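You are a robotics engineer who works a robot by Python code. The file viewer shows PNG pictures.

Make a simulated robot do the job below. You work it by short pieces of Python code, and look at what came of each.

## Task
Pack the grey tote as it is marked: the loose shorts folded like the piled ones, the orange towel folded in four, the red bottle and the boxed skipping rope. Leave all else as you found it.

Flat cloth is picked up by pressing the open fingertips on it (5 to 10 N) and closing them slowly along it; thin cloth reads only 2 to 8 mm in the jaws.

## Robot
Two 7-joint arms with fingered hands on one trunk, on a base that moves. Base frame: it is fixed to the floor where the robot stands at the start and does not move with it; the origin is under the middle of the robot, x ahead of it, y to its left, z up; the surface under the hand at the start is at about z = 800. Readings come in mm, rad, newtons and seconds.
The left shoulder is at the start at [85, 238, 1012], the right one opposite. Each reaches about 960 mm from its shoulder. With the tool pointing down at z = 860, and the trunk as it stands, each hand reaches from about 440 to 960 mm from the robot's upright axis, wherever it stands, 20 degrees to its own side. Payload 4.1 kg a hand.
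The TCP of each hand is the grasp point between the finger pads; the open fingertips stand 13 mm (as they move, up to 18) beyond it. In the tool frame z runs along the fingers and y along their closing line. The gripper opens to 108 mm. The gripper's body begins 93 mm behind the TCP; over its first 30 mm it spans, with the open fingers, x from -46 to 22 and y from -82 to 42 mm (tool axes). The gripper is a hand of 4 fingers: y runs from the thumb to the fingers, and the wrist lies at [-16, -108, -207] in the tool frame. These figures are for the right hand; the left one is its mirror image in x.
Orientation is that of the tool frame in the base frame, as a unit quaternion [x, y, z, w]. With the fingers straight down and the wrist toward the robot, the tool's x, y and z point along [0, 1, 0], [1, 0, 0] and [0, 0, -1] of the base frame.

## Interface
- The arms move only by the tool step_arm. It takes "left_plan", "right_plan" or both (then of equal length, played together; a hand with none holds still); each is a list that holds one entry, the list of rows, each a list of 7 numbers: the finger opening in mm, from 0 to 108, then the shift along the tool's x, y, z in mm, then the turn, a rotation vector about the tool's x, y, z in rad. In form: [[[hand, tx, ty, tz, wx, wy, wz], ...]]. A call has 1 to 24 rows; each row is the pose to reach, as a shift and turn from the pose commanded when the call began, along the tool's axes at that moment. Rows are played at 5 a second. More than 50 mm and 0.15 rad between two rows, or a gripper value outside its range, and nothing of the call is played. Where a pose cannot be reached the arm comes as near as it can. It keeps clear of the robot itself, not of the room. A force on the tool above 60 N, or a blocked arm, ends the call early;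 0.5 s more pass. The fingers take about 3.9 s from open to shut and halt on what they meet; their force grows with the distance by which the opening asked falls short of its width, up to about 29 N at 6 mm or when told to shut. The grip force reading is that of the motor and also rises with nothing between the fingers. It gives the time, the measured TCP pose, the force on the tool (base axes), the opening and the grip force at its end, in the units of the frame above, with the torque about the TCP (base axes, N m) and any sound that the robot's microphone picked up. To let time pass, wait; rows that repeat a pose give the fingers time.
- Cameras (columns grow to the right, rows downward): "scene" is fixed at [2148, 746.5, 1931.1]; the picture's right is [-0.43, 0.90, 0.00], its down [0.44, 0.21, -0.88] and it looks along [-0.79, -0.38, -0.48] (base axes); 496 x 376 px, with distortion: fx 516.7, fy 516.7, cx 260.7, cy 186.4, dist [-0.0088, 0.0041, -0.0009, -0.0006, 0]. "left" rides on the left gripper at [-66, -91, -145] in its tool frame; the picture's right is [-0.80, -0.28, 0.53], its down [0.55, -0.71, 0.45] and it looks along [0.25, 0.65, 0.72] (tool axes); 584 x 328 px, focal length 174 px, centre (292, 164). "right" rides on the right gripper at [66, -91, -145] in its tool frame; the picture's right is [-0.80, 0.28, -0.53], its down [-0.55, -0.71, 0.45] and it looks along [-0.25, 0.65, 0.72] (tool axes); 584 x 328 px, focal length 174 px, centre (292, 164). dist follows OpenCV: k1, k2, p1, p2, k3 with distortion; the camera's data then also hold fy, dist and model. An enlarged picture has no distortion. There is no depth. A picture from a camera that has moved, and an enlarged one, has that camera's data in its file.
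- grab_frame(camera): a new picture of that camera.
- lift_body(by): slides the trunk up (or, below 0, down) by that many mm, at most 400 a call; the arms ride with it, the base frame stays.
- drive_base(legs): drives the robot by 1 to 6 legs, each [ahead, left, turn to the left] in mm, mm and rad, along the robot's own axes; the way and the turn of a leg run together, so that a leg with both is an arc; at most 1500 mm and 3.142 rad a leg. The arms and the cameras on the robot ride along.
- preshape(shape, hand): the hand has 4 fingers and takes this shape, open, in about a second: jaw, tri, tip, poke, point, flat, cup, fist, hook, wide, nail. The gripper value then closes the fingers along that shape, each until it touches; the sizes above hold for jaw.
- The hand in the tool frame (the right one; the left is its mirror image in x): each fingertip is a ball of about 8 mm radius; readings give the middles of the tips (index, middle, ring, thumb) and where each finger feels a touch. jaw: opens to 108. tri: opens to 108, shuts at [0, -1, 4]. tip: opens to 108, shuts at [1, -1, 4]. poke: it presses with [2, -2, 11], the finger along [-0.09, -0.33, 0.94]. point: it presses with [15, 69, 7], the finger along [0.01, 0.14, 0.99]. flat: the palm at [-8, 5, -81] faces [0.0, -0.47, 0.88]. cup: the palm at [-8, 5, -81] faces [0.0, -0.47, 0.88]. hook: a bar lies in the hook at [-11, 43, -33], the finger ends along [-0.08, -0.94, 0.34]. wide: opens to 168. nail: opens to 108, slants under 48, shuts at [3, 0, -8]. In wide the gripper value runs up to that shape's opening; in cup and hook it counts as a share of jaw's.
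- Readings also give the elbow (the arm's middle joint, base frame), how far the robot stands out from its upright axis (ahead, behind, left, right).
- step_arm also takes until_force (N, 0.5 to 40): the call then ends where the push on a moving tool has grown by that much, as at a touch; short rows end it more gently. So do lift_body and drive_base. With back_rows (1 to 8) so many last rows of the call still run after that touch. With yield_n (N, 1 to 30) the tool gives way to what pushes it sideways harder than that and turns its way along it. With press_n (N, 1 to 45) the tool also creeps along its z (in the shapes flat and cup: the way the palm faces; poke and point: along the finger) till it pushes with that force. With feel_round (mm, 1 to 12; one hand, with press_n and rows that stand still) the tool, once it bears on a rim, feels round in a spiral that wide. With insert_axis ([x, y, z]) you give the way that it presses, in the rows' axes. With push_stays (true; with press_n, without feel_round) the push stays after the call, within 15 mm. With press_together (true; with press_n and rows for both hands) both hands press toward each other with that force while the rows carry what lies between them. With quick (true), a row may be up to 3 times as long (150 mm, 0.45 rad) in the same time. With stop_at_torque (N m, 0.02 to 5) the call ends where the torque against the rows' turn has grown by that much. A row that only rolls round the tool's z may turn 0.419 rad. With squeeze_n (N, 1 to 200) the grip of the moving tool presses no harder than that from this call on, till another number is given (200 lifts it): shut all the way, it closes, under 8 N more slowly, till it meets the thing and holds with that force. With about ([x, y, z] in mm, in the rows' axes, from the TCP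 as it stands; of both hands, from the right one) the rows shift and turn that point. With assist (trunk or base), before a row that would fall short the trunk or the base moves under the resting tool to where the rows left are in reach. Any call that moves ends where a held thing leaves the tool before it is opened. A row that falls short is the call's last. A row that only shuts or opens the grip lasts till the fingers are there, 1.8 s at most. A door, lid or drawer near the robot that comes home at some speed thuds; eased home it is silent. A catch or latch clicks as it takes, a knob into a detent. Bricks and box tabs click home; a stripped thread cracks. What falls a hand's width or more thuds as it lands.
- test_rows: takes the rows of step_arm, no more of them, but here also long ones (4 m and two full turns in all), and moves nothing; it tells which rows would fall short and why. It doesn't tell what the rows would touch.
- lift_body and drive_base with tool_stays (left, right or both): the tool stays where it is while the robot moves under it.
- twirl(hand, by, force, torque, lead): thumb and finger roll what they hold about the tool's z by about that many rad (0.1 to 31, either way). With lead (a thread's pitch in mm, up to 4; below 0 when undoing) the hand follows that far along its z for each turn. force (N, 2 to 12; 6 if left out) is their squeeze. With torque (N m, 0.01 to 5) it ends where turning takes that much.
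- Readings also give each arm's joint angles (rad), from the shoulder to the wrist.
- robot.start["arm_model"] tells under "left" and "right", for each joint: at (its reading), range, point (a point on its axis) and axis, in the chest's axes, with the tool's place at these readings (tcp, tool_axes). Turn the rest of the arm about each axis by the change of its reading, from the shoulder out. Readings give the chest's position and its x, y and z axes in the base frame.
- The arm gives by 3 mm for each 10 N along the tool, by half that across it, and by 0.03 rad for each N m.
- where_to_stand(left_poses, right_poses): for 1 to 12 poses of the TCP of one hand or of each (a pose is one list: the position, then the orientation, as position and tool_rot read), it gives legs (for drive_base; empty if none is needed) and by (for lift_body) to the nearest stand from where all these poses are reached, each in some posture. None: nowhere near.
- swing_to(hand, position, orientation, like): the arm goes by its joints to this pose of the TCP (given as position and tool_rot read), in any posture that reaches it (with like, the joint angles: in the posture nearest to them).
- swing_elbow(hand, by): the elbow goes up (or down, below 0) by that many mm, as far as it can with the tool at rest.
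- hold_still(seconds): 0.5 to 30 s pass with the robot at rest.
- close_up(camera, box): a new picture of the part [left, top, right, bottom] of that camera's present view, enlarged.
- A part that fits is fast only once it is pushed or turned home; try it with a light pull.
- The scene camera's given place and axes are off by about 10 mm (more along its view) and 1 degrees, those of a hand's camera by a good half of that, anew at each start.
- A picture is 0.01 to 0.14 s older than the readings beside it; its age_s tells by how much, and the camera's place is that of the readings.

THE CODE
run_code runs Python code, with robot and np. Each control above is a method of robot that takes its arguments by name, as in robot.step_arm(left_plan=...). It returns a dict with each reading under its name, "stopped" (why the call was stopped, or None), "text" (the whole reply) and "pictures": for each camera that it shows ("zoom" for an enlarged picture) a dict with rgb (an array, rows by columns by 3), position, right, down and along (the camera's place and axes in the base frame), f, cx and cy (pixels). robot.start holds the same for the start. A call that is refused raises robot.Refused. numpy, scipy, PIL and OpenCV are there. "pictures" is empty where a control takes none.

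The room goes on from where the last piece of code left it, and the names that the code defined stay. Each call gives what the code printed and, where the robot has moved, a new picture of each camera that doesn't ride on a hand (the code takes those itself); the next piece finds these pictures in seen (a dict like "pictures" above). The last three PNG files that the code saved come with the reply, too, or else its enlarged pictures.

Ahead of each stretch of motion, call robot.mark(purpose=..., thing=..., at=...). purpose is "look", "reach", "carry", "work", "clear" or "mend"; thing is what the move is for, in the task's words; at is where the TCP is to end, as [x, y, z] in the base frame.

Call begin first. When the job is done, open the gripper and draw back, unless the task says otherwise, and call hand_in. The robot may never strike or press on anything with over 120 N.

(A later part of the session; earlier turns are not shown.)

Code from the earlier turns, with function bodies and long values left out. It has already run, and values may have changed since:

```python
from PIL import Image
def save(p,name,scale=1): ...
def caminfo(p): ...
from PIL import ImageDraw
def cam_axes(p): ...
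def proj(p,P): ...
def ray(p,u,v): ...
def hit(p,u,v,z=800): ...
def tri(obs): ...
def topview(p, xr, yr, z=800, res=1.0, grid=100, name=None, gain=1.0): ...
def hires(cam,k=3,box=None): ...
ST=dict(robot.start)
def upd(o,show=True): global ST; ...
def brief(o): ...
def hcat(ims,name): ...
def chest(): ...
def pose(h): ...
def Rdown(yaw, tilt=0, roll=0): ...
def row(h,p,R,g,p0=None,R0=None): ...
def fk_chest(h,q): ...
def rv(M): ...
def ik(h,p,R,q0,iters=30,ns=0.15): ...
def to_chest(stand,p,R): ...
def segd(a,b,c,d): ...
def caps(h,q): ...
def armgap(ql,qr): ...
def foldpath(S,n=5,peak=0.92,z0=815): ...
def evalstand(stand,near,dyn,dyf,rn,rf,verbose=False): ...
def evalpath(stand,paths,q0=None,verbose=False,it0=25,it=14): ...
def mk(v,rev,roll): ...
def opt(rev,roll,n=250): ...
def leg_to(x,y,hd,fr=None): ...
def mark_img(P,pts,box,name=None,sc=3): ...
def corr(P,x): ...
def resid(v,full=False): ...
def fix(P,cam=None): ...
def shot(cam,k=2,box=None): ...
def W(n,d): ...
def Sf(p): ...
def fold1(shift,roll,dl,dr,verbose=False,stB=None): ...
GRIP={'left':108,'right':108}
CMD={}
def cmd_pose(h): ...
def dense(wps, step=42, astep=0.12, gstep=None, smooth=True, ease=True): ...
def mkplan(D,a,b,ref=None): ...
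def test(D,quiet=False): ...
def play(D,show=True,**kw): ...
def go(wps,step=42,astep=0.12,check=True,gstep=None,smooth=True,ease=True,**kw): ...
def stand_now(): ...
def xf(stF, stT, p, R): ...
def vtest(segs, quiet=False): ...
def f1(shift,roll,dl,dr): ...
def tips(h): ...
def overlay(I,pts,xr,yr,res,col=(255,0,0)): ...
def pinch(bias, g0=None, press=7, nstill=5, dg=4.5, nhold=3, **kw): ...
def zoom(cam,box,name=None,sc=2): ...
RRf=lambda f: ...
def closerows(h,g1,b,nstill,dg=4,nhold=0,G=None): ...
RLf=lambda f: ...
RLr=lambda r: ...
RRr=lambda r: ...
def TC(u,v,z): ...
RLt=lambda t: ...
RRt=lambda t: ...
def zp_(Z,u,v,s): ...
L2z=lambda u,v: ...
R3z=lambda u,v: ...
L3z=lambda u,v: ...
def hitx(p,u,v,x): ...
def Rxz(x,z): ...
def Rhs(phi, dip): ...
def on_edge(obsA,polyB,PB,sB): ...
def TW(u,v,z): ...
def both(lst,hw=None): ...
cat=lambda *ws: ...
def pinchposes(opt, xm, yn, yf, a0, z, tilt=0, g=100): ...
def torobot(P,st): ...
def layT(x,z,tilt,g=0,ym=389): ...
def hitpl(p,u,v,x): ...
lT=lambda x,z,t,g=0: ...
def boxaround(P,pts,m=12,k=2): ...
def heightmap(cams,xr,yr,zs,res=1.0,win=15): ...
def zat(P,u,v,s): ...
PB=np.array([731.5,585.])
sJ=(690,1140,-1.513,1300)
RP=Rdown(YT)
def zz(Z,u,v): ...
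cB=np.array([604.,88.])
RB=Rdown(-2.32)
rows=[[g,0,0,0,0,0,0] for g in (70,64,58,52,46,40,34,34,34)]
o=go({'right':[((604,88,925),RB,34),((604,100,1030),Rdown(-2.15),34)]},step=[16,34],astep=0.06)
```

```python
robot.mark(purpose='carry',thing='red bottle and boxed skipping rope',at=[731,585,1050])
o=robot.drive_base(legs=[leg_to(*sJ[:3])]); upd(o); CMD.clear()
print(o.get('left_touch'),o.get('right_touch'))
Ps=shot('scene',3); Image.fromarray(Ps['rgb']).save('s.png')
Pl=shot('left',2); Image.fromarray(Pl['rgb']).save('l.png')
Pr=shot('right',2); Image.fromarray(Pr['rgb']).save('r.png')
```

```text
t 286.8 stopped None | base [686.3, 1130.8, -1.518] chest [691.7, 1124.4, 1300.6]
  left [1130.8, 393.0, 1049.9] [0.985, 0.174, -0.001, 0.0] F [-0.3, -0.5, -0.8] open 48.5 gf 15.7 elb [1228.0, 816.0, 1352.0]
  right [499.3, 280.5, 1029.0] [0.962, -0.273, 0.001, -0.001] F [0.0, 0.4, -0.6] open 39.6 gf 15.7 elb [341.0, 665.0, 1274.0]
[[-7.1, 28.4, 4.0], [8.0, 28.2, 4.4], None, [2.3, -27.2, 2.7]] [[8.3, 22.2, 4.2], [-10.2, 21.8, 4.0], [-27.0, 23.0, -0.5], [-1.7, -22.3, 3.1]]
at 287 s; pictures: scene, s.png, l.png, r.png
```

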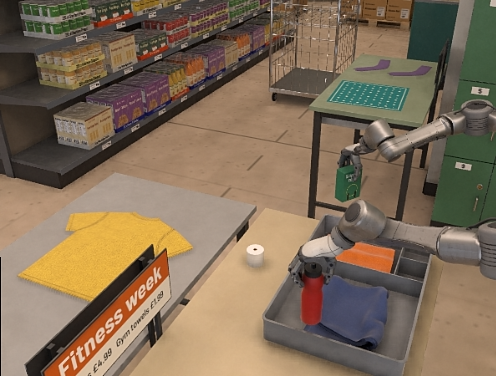

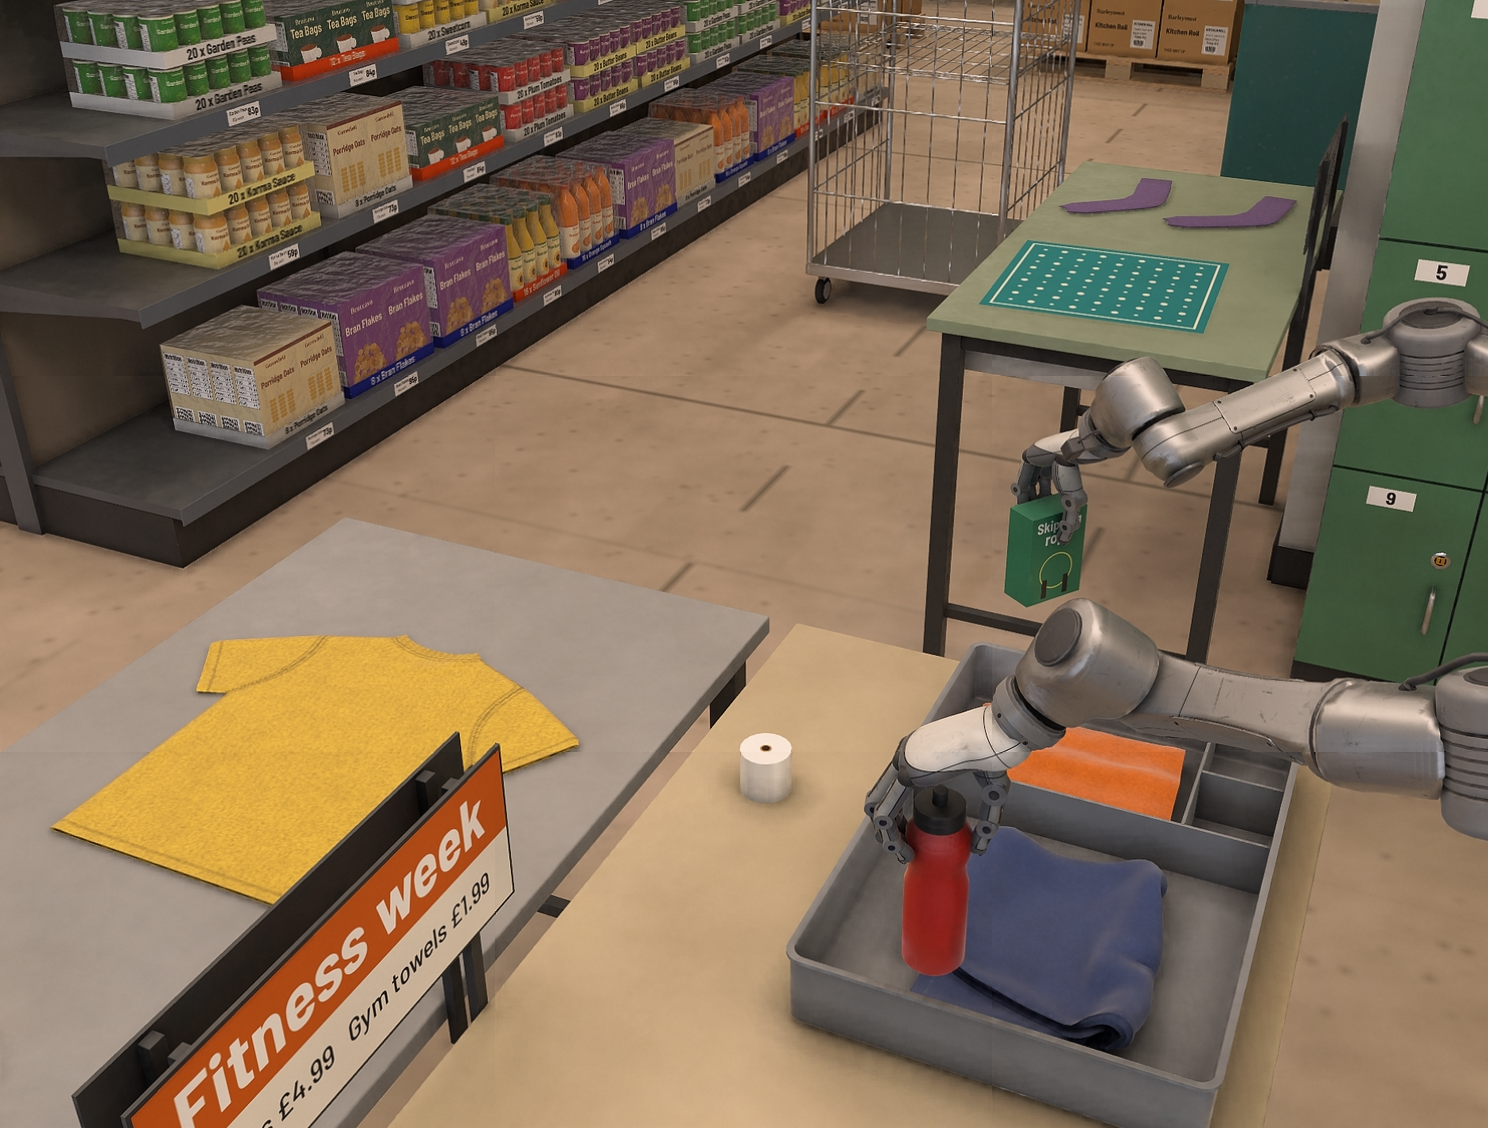

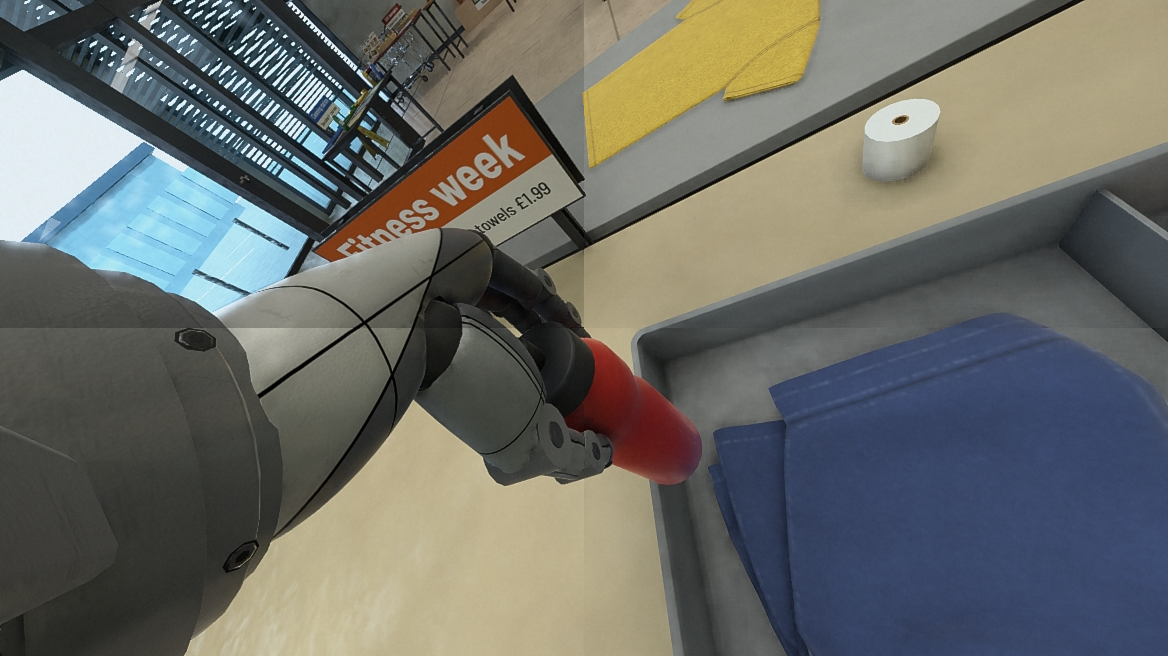

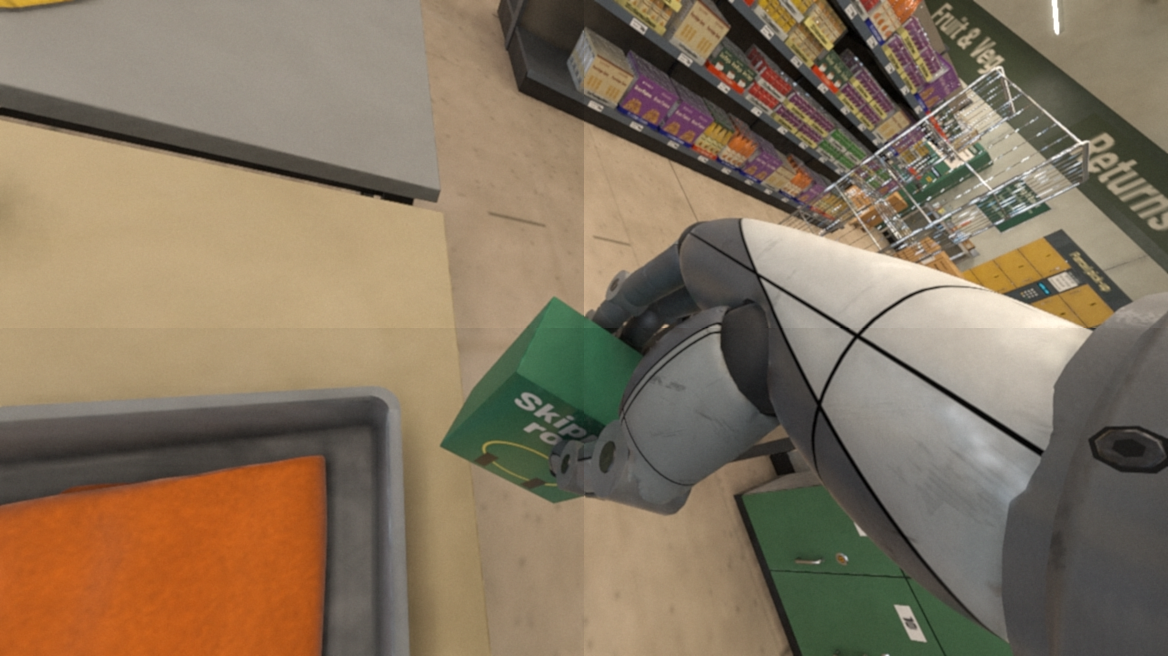

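```python
robot.mark(purpose='carry',thing='red bottle',at=[PB[0],PB[1],942])
o=go({'left':[((PB[0],PB[1],1045),RP,44)]},step=40,astep=0.08)
print(o.get('left_touch'))
Ps=shot('scene',3); Image.fromarray(Ps['rgb']).save('s.png')
Pl=shot('left',3); Image.fromarray(Pl['rgb']).resize((1168,656)).save('l.png')
Zl=zoom('left',[230,130,450,320],'zl.png',2)
```

```text
t 290.5 stopped None | base [686.4, 1130.7, -1.518] chest [690.2, 1124.8, 1299.9]
  left [731.5, 585.1, 1045.2] [1.0, 0.028, 0.0, -0.003] F [-0.5, -0.3, -0.1] open 48.5 gf 16.5 elb [1077.0, 700.0, 1322.0]
  right [498.2, 280.9, 1029.4] [0.962, -0.273, 0.002, 0.0] F [-0.5, -0.3, -0.9] open 39.6 gf 15.8 elb [341.0, 664.0, 1274.0]
  ## left joints allow a turn about the tool's z of: [1.396, -1.222]
[[-6.5, 28.0, 4.1], [7.7, 28.6, 4.3], None, [2.7, -26.9, 3.4]]
at 290 s; pictures: scene, s.png, l.png, zl.png
```

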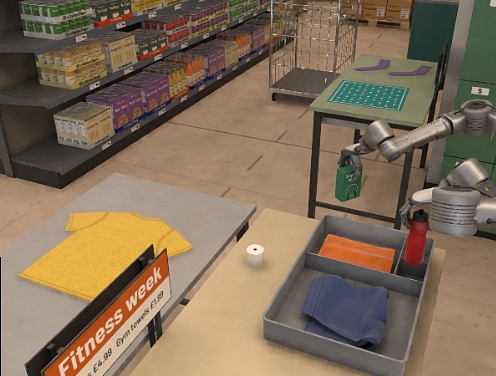

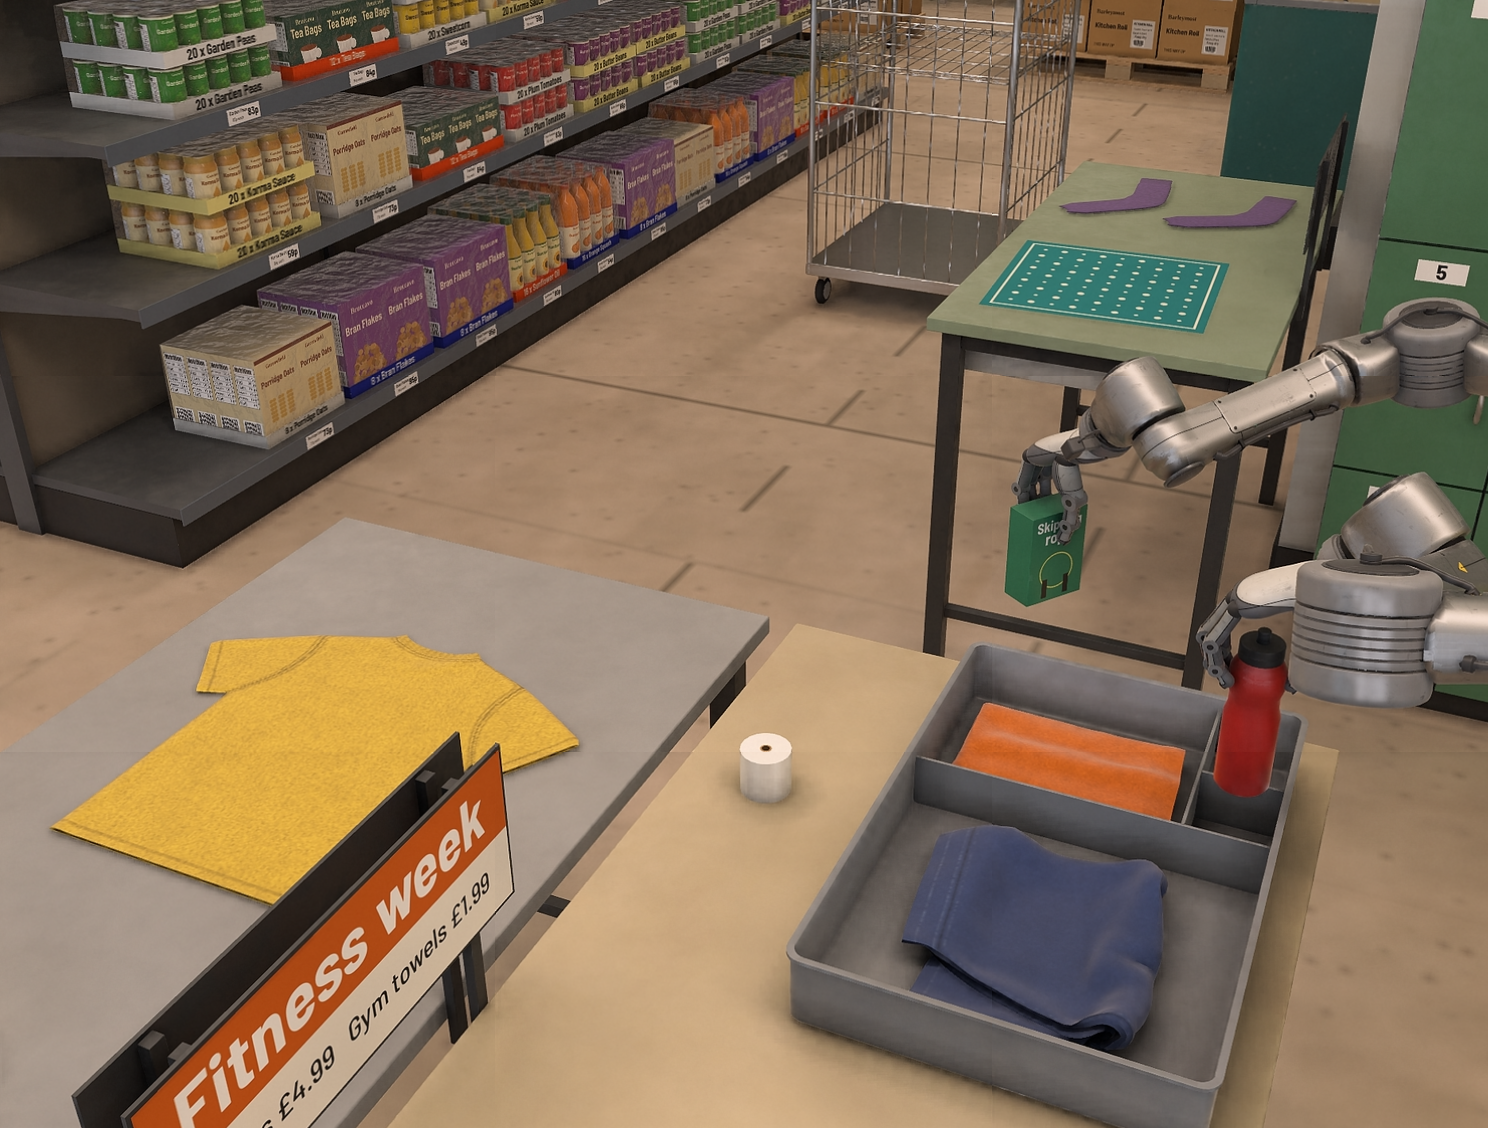

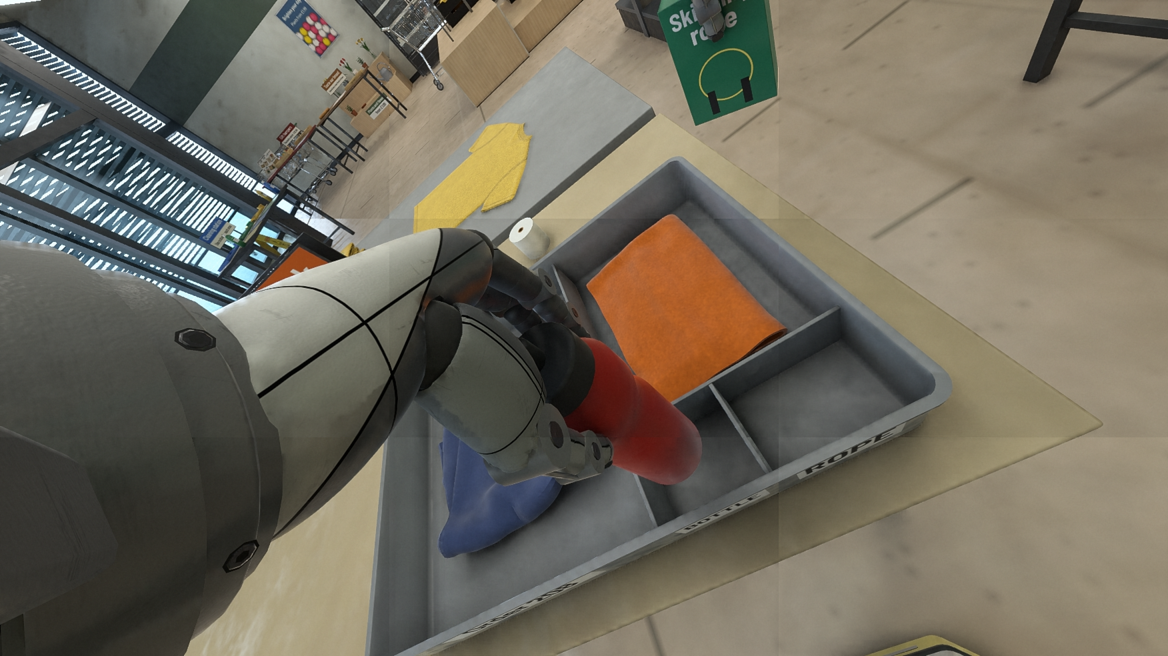

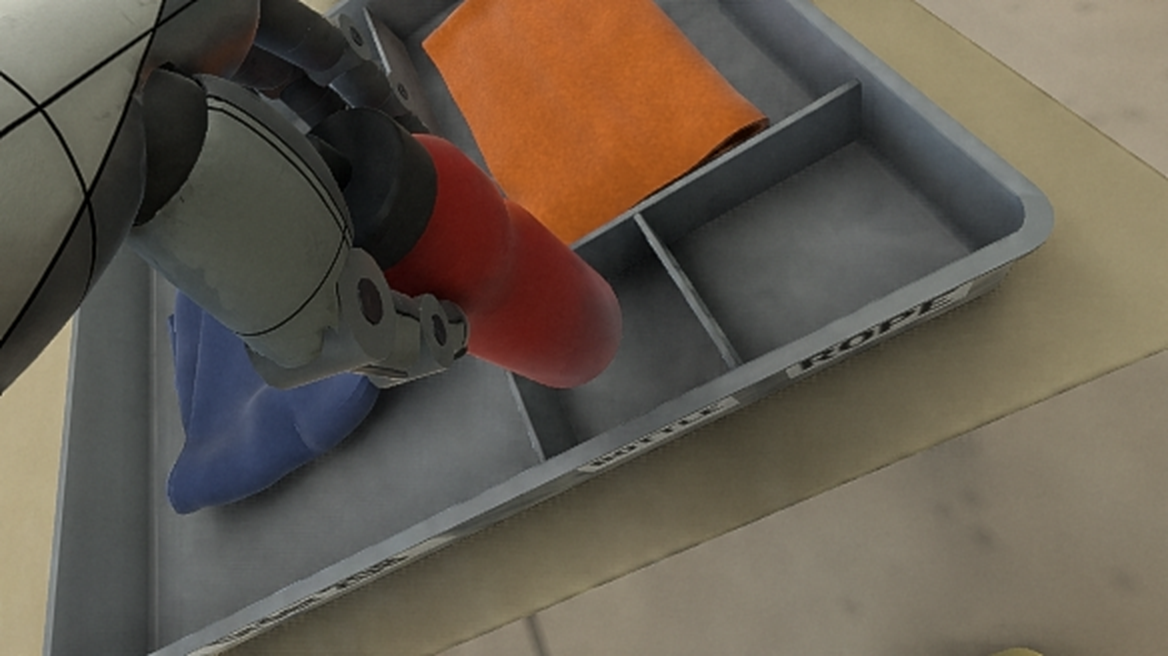

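```python
for nm,(u,v),z in [('T-junction',(638,215),866),('div-front',(741,364),866),('clothes div front',(543,461),866),('clothes div mid',(510,372),866),('far end long div',(858,81),866),('rim inner',(745,363),880),('rim inner',(545,462),880),('rim inner',(1000,240),880),('rim side',(940,118),880),('long div',(572,246),866)]:
    print(nm,hit(*zz(Zl,u,v),z).round(1))
Zs=zoom('scene',[385,200,445,290],'zs.png',2)
# project the assumed bottle foot ring and the pocket into both pictures
p,R=pose('left')
def ring(c,z,r=28.5): a=np.linspace(0,2*np.pi,60); return np.stack([c[0]+r*np.cos(a),c[1]+r*np.sin(a),np.full_like(a,z)],1)
ims=[]
for Z,nm in((Zl,'zl.png'),(Zs,'zs.png')):
    I=Image.open(nm).convert('RGB'); d=ImageDraw.Draw(I)
    for pts,col in((ring(p,p[2]-138),(0,255,0)),(ring(p,866),(255,255,0))):
        uv=proj(Z,pts)*2; d.line([tuple(x) for x in uv],fill=col)
    I.save(nm)
```

```text
T-junction [680.1 537.1 866. ]
div-front [672.4 623.  866. ]
clothes div front [779.6 630.  866. ]
clothes div mid [781.2 584.8 866. ]
far end long div [552.7 525.7 866. ]
rim inner [670.2 625.6 880. ]
rim inner [773.7 632.7 880. ]
rim inner [561.8 619.2 880. ]
rim side [544.3 565.4 880. ]
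long div [720.7 536.  866. ]
at 290 s; pictures: zl.png, zs.png
```

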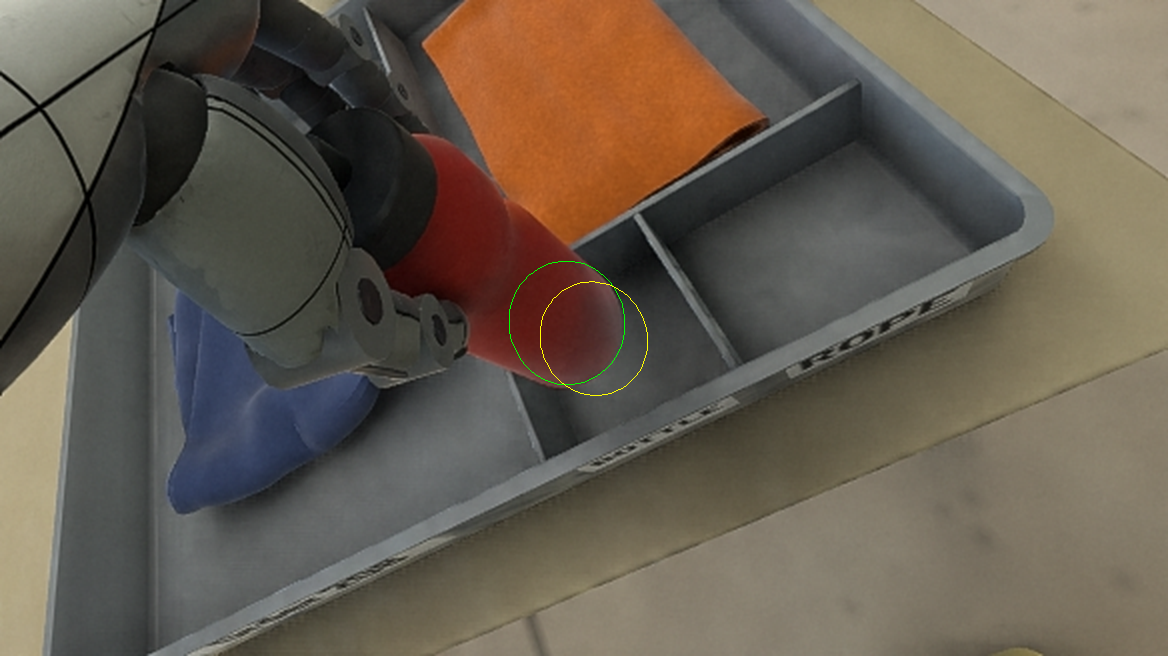

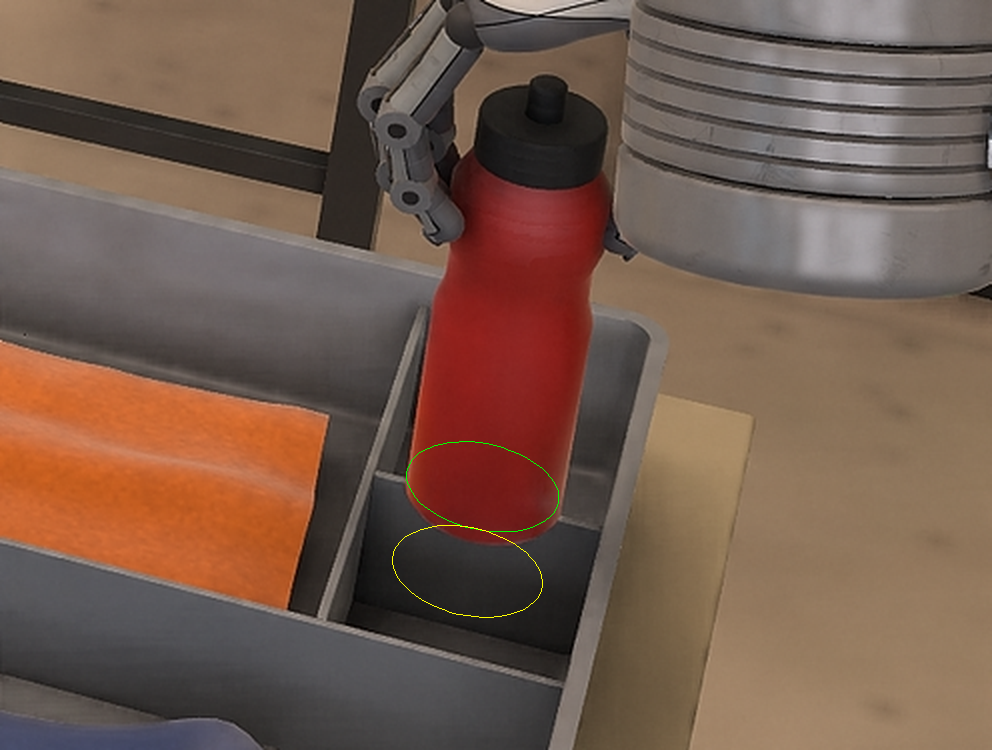

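```python
pb=(730.,583.5)
robot.mark(purpose='carry',thing='red bottle',at=[pb[0],pb[1],941])
o=go({'left':[((pb[0],pb[1],1015),RP,44),((pb[0],pb[1],958),RP,44)]},step=20)
F0=np.array(ST['left_force'])
if not o['stopped'] and np.linalg.norm(F0)<6:
    o=go({'left':[((pb[0],pb[1],935),RP,44)]},step=2.5,ease=False,until_force=5)
print(o['stopped'],pose('left')[0],ST['left_force'],o.get('left_touch'),ST['left_opening'])
Zl=zoom('left',[230,130,450,320],'zl.png',2)
Zs=zoom('scene',[385,205,445,295],'zs.png',2)
```

```text
t 292.2 stopped None | base [686.4, 1130.7, -1.518] chest [690.1, 1124.8, 1299.8]
  left [729.7, 583.5, 958.0] [1.0, 0.028, 0.0, -0.003] F [-1.1, -1.2, 1.0] open 48.5 gf 16.1 elb [1068.0, 701.0, 1261.0]
  right [498.2, 281.0, 1029.5] [0.962, -0.273, 0.002, 0.0] F [0.5, 0.4, -1.4] open 39.6 gf 16.4 elb [341.0, 664.0, 1274.0]
  ## left joints allow a turn about the tool's z of: [4.363, -1.222]
t 294.6 stopped stopped in row 9 (left hand): the force on the tool changed by as much as was asked; the commanded pose now lies on the row's line, as far along as the tool got | base [686.4, 1130.7, -1.518] chest [690.0, 1125.1, 1299.8]
  left [730.2, 583.3, 943.5] [1.0, 0.028, 0.0, -0.002] F [0.2, 1.1, -0.1] open 48.5 gf 15.7 elb [1068.0, 703.0, 1249.0]
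  right [498.2, 281.0, 1029.3] [0.962, -0.273, 0.002, 0.0] F [1.3, 0.6, -1.5] open 38.9 gf 16.5 elb [341.0, 664.0, 1274.0]
  ## left joints allow a turn about the tool's z of: [4.363, -1.222] / stopped in row 9 (left hand): the force on the tool changed by as much as was asked; the commanded pose now lies on the row's line, as far along as the tool got
stopped in row 9 (left hand): the force on the tool changed by as much as was asked; the commanded pose now lies on the row's line, as far along as the tool got [730.2 583.3 943.5] [0.2, 1.1, -0.1] [[-7.8, 27.8, 4.2], [8.3, 28.0, 3.0], None, [1.7, -27.1, 2.7]] 48.5
at 295 s; pictures: scene, zl.png, zs.png
```

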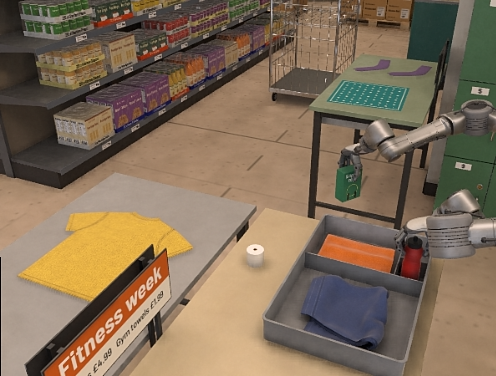

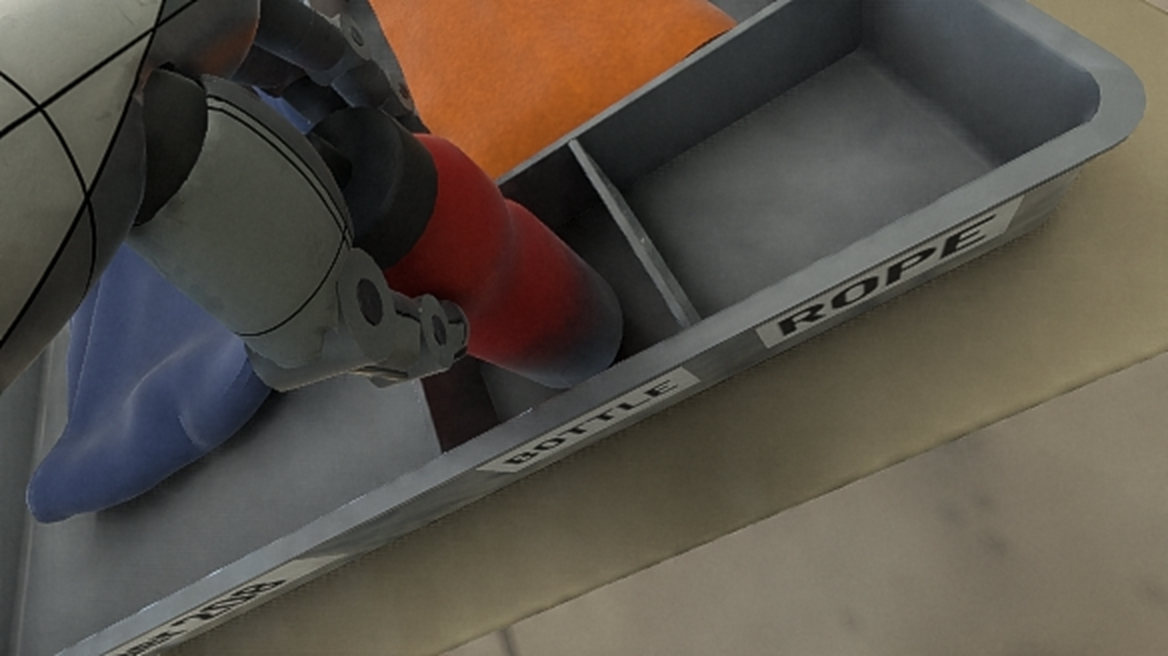

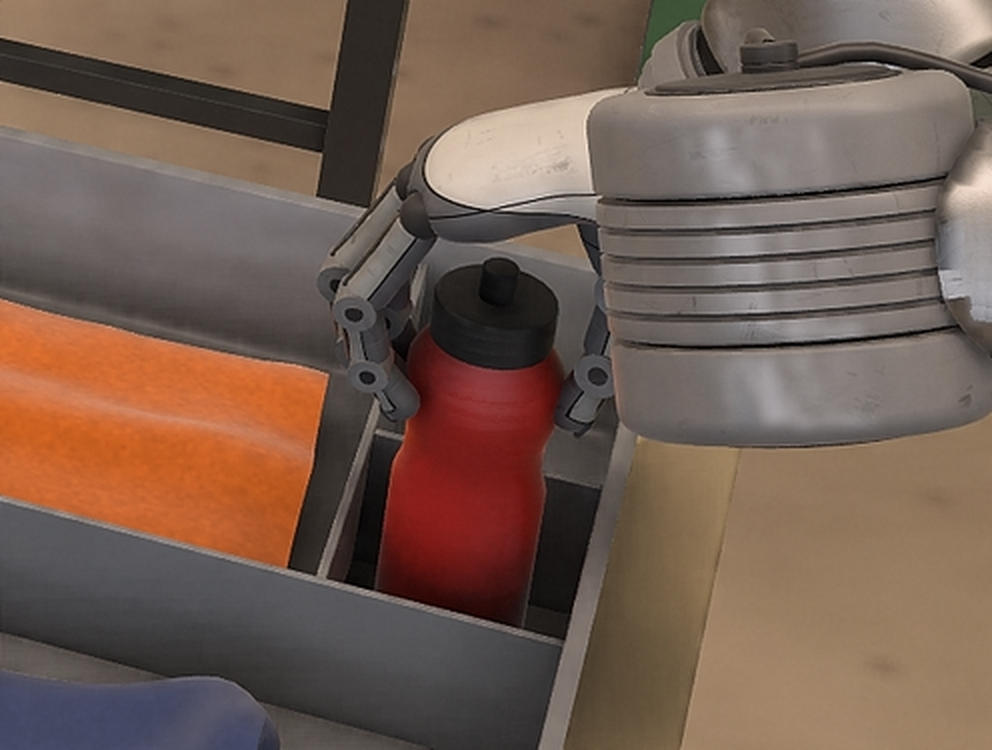

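```python
CMD.pop('left',None); p,R=pose('left')
robot.mark(purpose='clear',thing='red bottle',at=[p[0],p[1],1045])
o=go({'left':[(p-[0,0,0.5],RP,82),(p+[0,0,12],RP,90),((p[0],p[1],1045),RP,92)]},step=[20,10,28],gstep=5,ease=False)
print(pose('left')[0],ST['left_force'],o.get('left_touch'),ST['left_opening'])
Zl=zoom('left',[230,130,450,320],'zl.png',2)
Zs=zoom('scene',[385,200,445,290],'zs.png',2)
```

```text
t 299.1 stopped None | base [686.4, 1130.7, -1.518] chest [690.0, 1125.5, 1299.4]
  left [729.6, 585.1, 1044.1] [1.0, 0.029, 0.001, 0.002] F [1.4, 1.3, -2.9] open 92.1 gf 0.0 elb [1075.0, 699.0, 1318.0]
  right [498.3, 281.4, 1029.3] [0.962, -0.273, 0.002, 0.0] F [1.6, 0.9, -1.7] open 38.9 gf 16.0 elb [341.0, 664.0, 1273.0]
  ## left joints allow a turn about the tool's z of: [1.396, -1.222]
[ 729.6  585.1 1044.1] [1.4, 1.3, -2.9] None 92.1
at 299 s; pictures: scene, zl.png, zs.png
```

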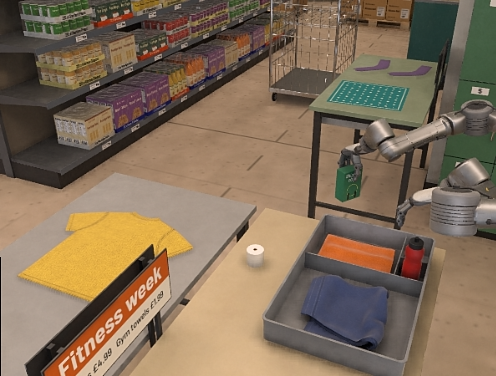

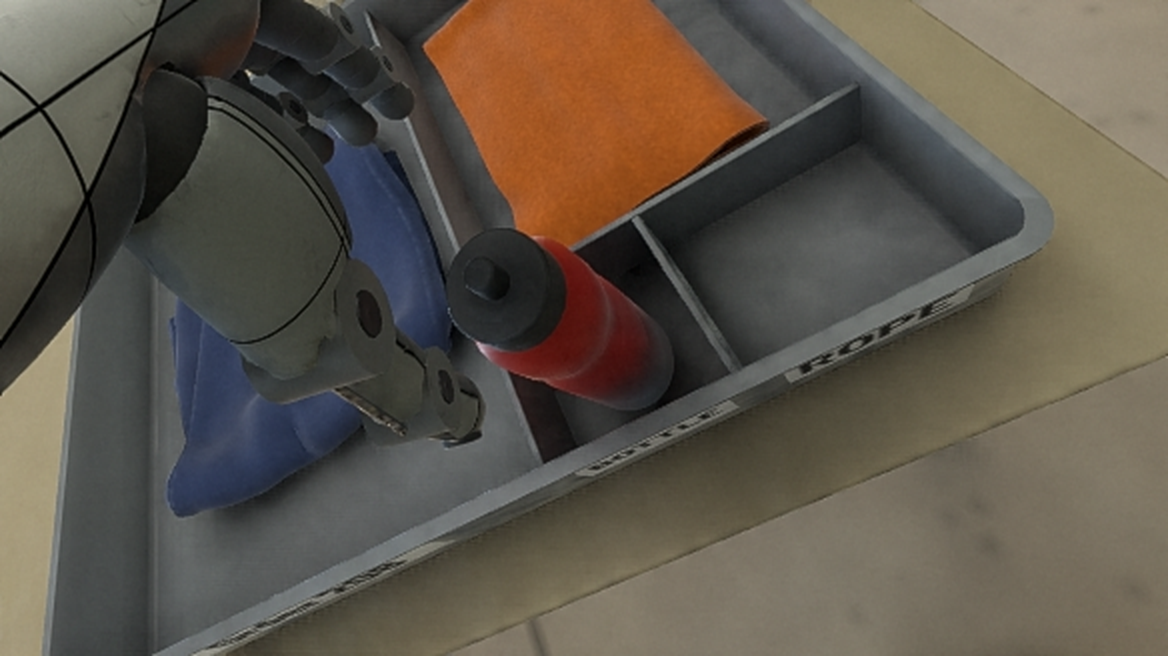

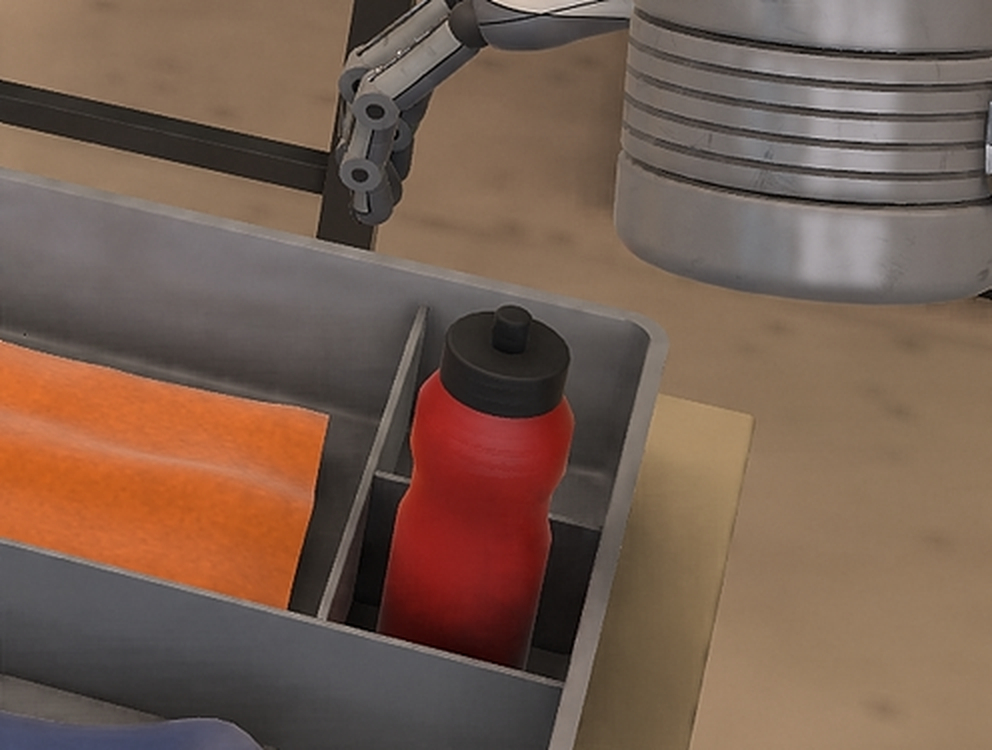

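```python
pr=(616.,577.)
robot.mark(purpose='carry',thing='boxed skipping rope',at=[pr[0],pr[1],897])
o=go({'left':[((830,595,1090),RP,92),((1010,610,1130),RP,92)],
      'right':[((535,385,1028),Rdown(-1.9),34),((pr[0],pr[1],1010),RP,34)]},step=36,astep=0.08)
print(o.get('right_touch'))
Ps=shot('scene',3); Image.fromarray(Ps['rgb']).save('s.png')
Zr=zoom('right',[140,130,380,320],'zr.png',2)
Pl=shot('left',3); Image.fromarray(Pl['rgb']).resize((1168,656)).save('l.png')
```

```text
t 302.3 stopped None | base [686.4, 1130.7, -1.518] chest [691.4, 1126.7, 1299.9]
  left [1009.9, 611.9, 1129.2] [1.0, 0.029, 0.0, 0.002] F [1.6, 0.6, -1.4] open 92.1 gf 0.0 elb [1284.0, 934.0, 1403.0]
  right [617.3, 576.0, 1011.4] [1.0, 0.027, -0.002, -0.002] F [1.9, 1.8, -1.9] open 38.9 gf 15.9 elb [256.0, 708.0, 1255.0]
  ## left joints allow a turn about the tool's z of: [4.189, -1.571] / right joints allow a turn about the tool's z of: [1.222, -1.222]
[[9.1, 21.9, 4.9], [-9.3, 22.1, 4.0], [-28.6, 21.8, -0.1], [-2.6, -22.8, 2.8]]
at 302 s; pictures: scene, s.png, zr.png, l.png
```

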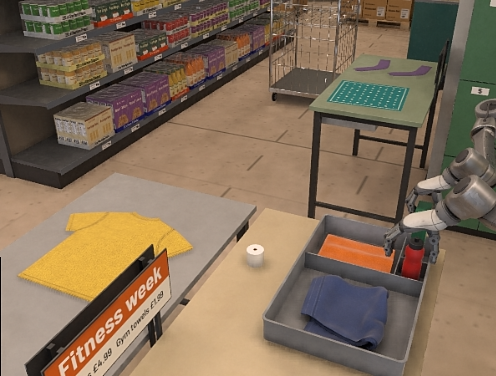

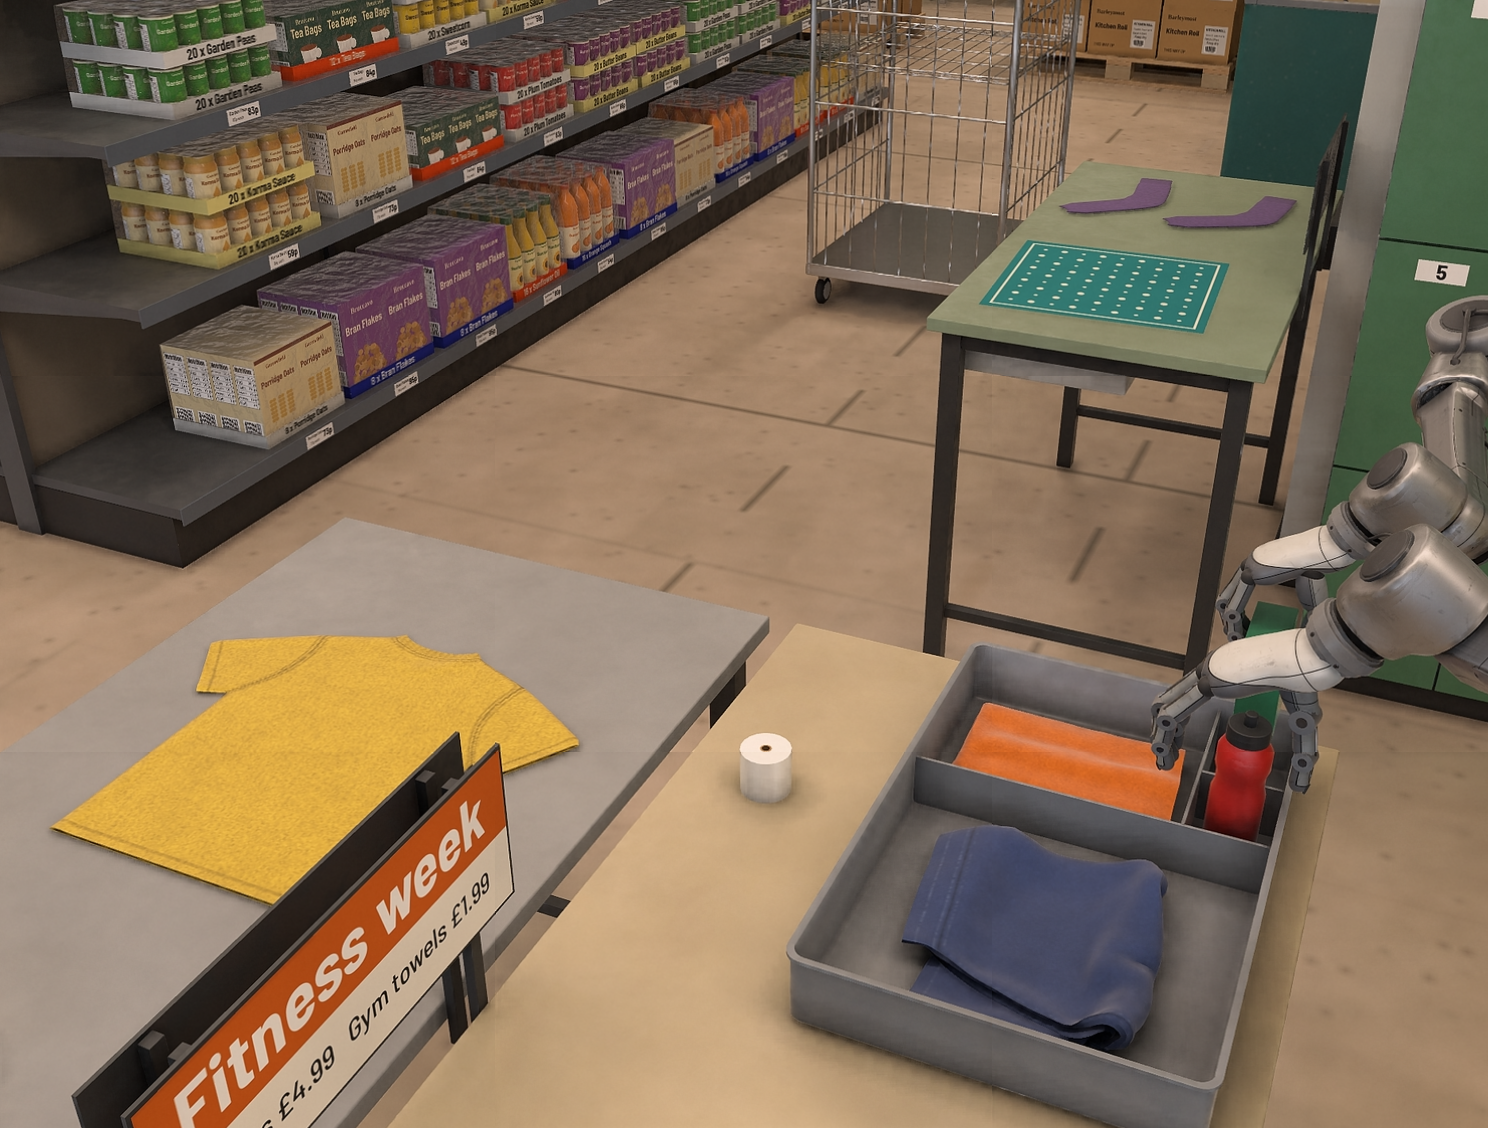

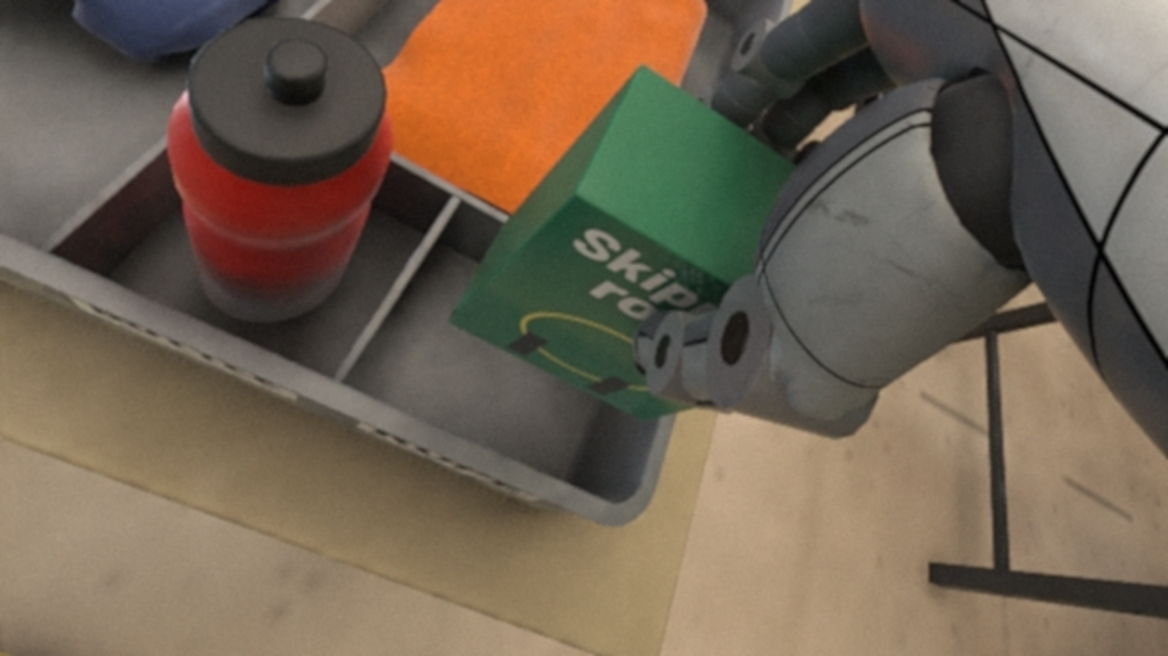

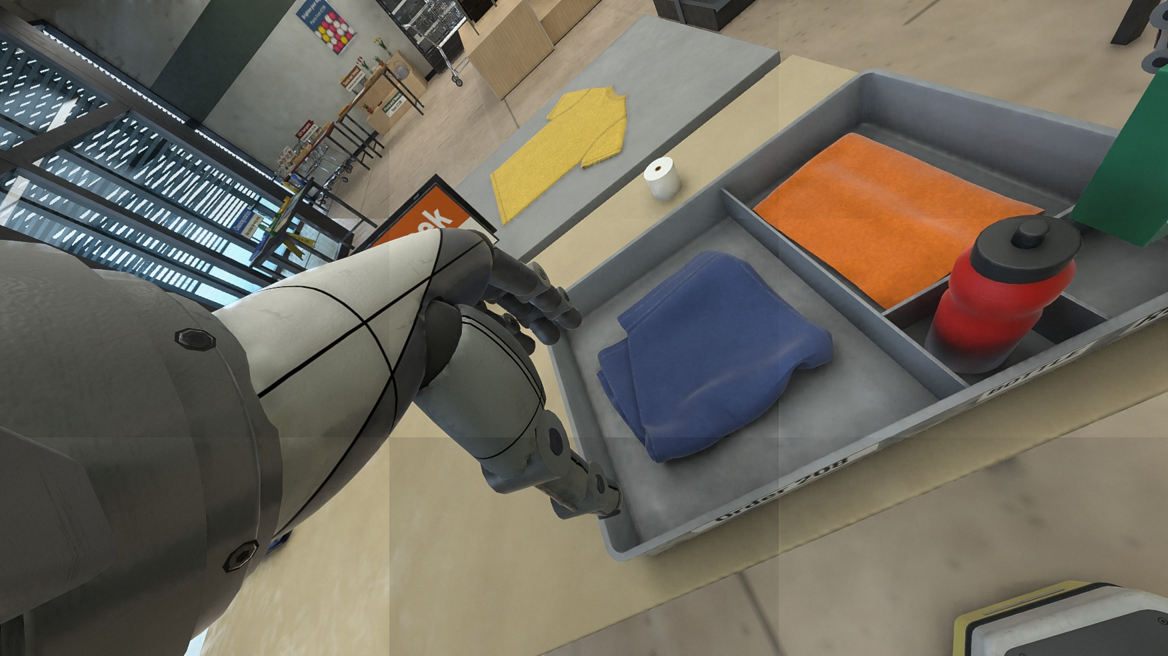

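```python
p,R=pose('right'); zb=p[2]-92
for nm,(u,v),z in [('box bottom FL',(450,319),zb),('box bottom FR',(645,419),zb),('box top FL',(577,196),p[2]+25),('box top BL',(643,66),p[2]+25),('T',(457,198),866),('div front',(338,379),866),('rim inner front',(590,492),880),('rim inner side',(658,425),880),('rim inner front',(340,382),880),('long div',(505,218),866)]:
    print(nm,hit(*zz(Zr,u,v),z).round(1))
print(tips('right').round(1))
```

```text
box bottom FL [656.  599.1 919.4]
box bottom FR [571.4 594.9 919.4]
box top FL [ 657.4  596.8 1036.4]
box top BL [ 659.8  553.7 1036.4]
T [680.2 536.1 866. ]
div front [674.8 623.4 866. ]
rim inner front [565.6 618.7 880. ]
rim inner side [546.6 582.7 880. ]
rim inner front [673.6 625.8 880. ]
long div [656.  531.6 866. ]
[[ 627.6  549.9 1007.1]
 [ 608.5  548.2 1007.7]
 [ 590.   546.3 1010.9]
 [ 614.6  604.9 1008.1]]
at 302 s; pictures: none, as the robot has not moved
```

```python
robot.mark(purpose='carry',thing='boxed skipping rope',at=[pr[0],pr[1],897])
o=go({'right':[((pr[0],pr[1],911),RP,34)]},step=22)
F0=np.array(ST['right_force'])
if not o['stopped'] and np.linalg.norm(F0)<6:
    o=go({'right':[((pr[0],pr[1],890),RP,34)]},step=2.5,ease=False,until_force=5)
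print(o['stopped'],pose('right')[0],ST['right_force'],o.get('right_touch'),ST['right_opening'])
Zr=zoom('right',[140,110,400,320],'zr.png',2)
Zs=zoom('scene',[385,195,445,290],'zs.png',2)
```

```text
t 304.0 stopped None | base [686.4, 1130.7, -1.518] chest [691.5, 1126.9, 1299.7]
  left [1009.9, 612.0, 1129.3] [1.0, 0.029, 0.0, 0.002] F [1.6, 0.1, -1.5] open 92.1 gf 0.1 elb [1284.0, 934.0, 1403.0]
  right [616.8, 576.1, 911.9] [1.0, 0.028, -0.001, 0.0] F [3.9, 0.9, -1.9] open 38.9 gf 16.3 elb [263.0, 722.0, 1190.0]
  ## right joints allow a turn about the tool's z of: [1.222, -6.283]
t 306.3 stopped stopped in row 9 (right hand): the force on the tool changed by as much as was asked; the commanded pose now lies on the row's line, as far along as the tool got | base [686.4, 1130.7, -1.518] chest [691.5, 1127.0, 1299.7]
  left [1009.9, 611.9, 1129.1] [1.0, 0.029, 0.0, 0.002] F [1.8, 0.5, -2.0] open 92.1 gf 0.0 elb [1284.0, 933.0, 1403.0]
  right [617.7, 575.9, 896.7] [1.0, 0.028, -0.001, 0.001] F [-1.1, -1.3, 0.5] open 39.2 gf 15.7 elb [265.0, 725.0, 1179.0]
  ## right joints allow a turn about the tool's z of: [1.396, -6.283] / stopped in row 9 (right hand): the force on the tool changed by as much as was asked; the commanded pose now lies on the row's line, as far along as the tool got
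stopped in row 9 (right hand): the force on the tool changed by as much as was asked; the commanded pose now lies on the row's line, as far along as the tool got [617.7 575.9 896.7] [-1.1, -1.3, 0.5] [[9.1, 22.1, 3.8], [-10.3, 22.0, 3.9], [-26.8, 22.6, 1.0], [-2.1, -22.8, 3.2]] 39.2
at 306 s; pictures: scene, zr.png, zs.png
```

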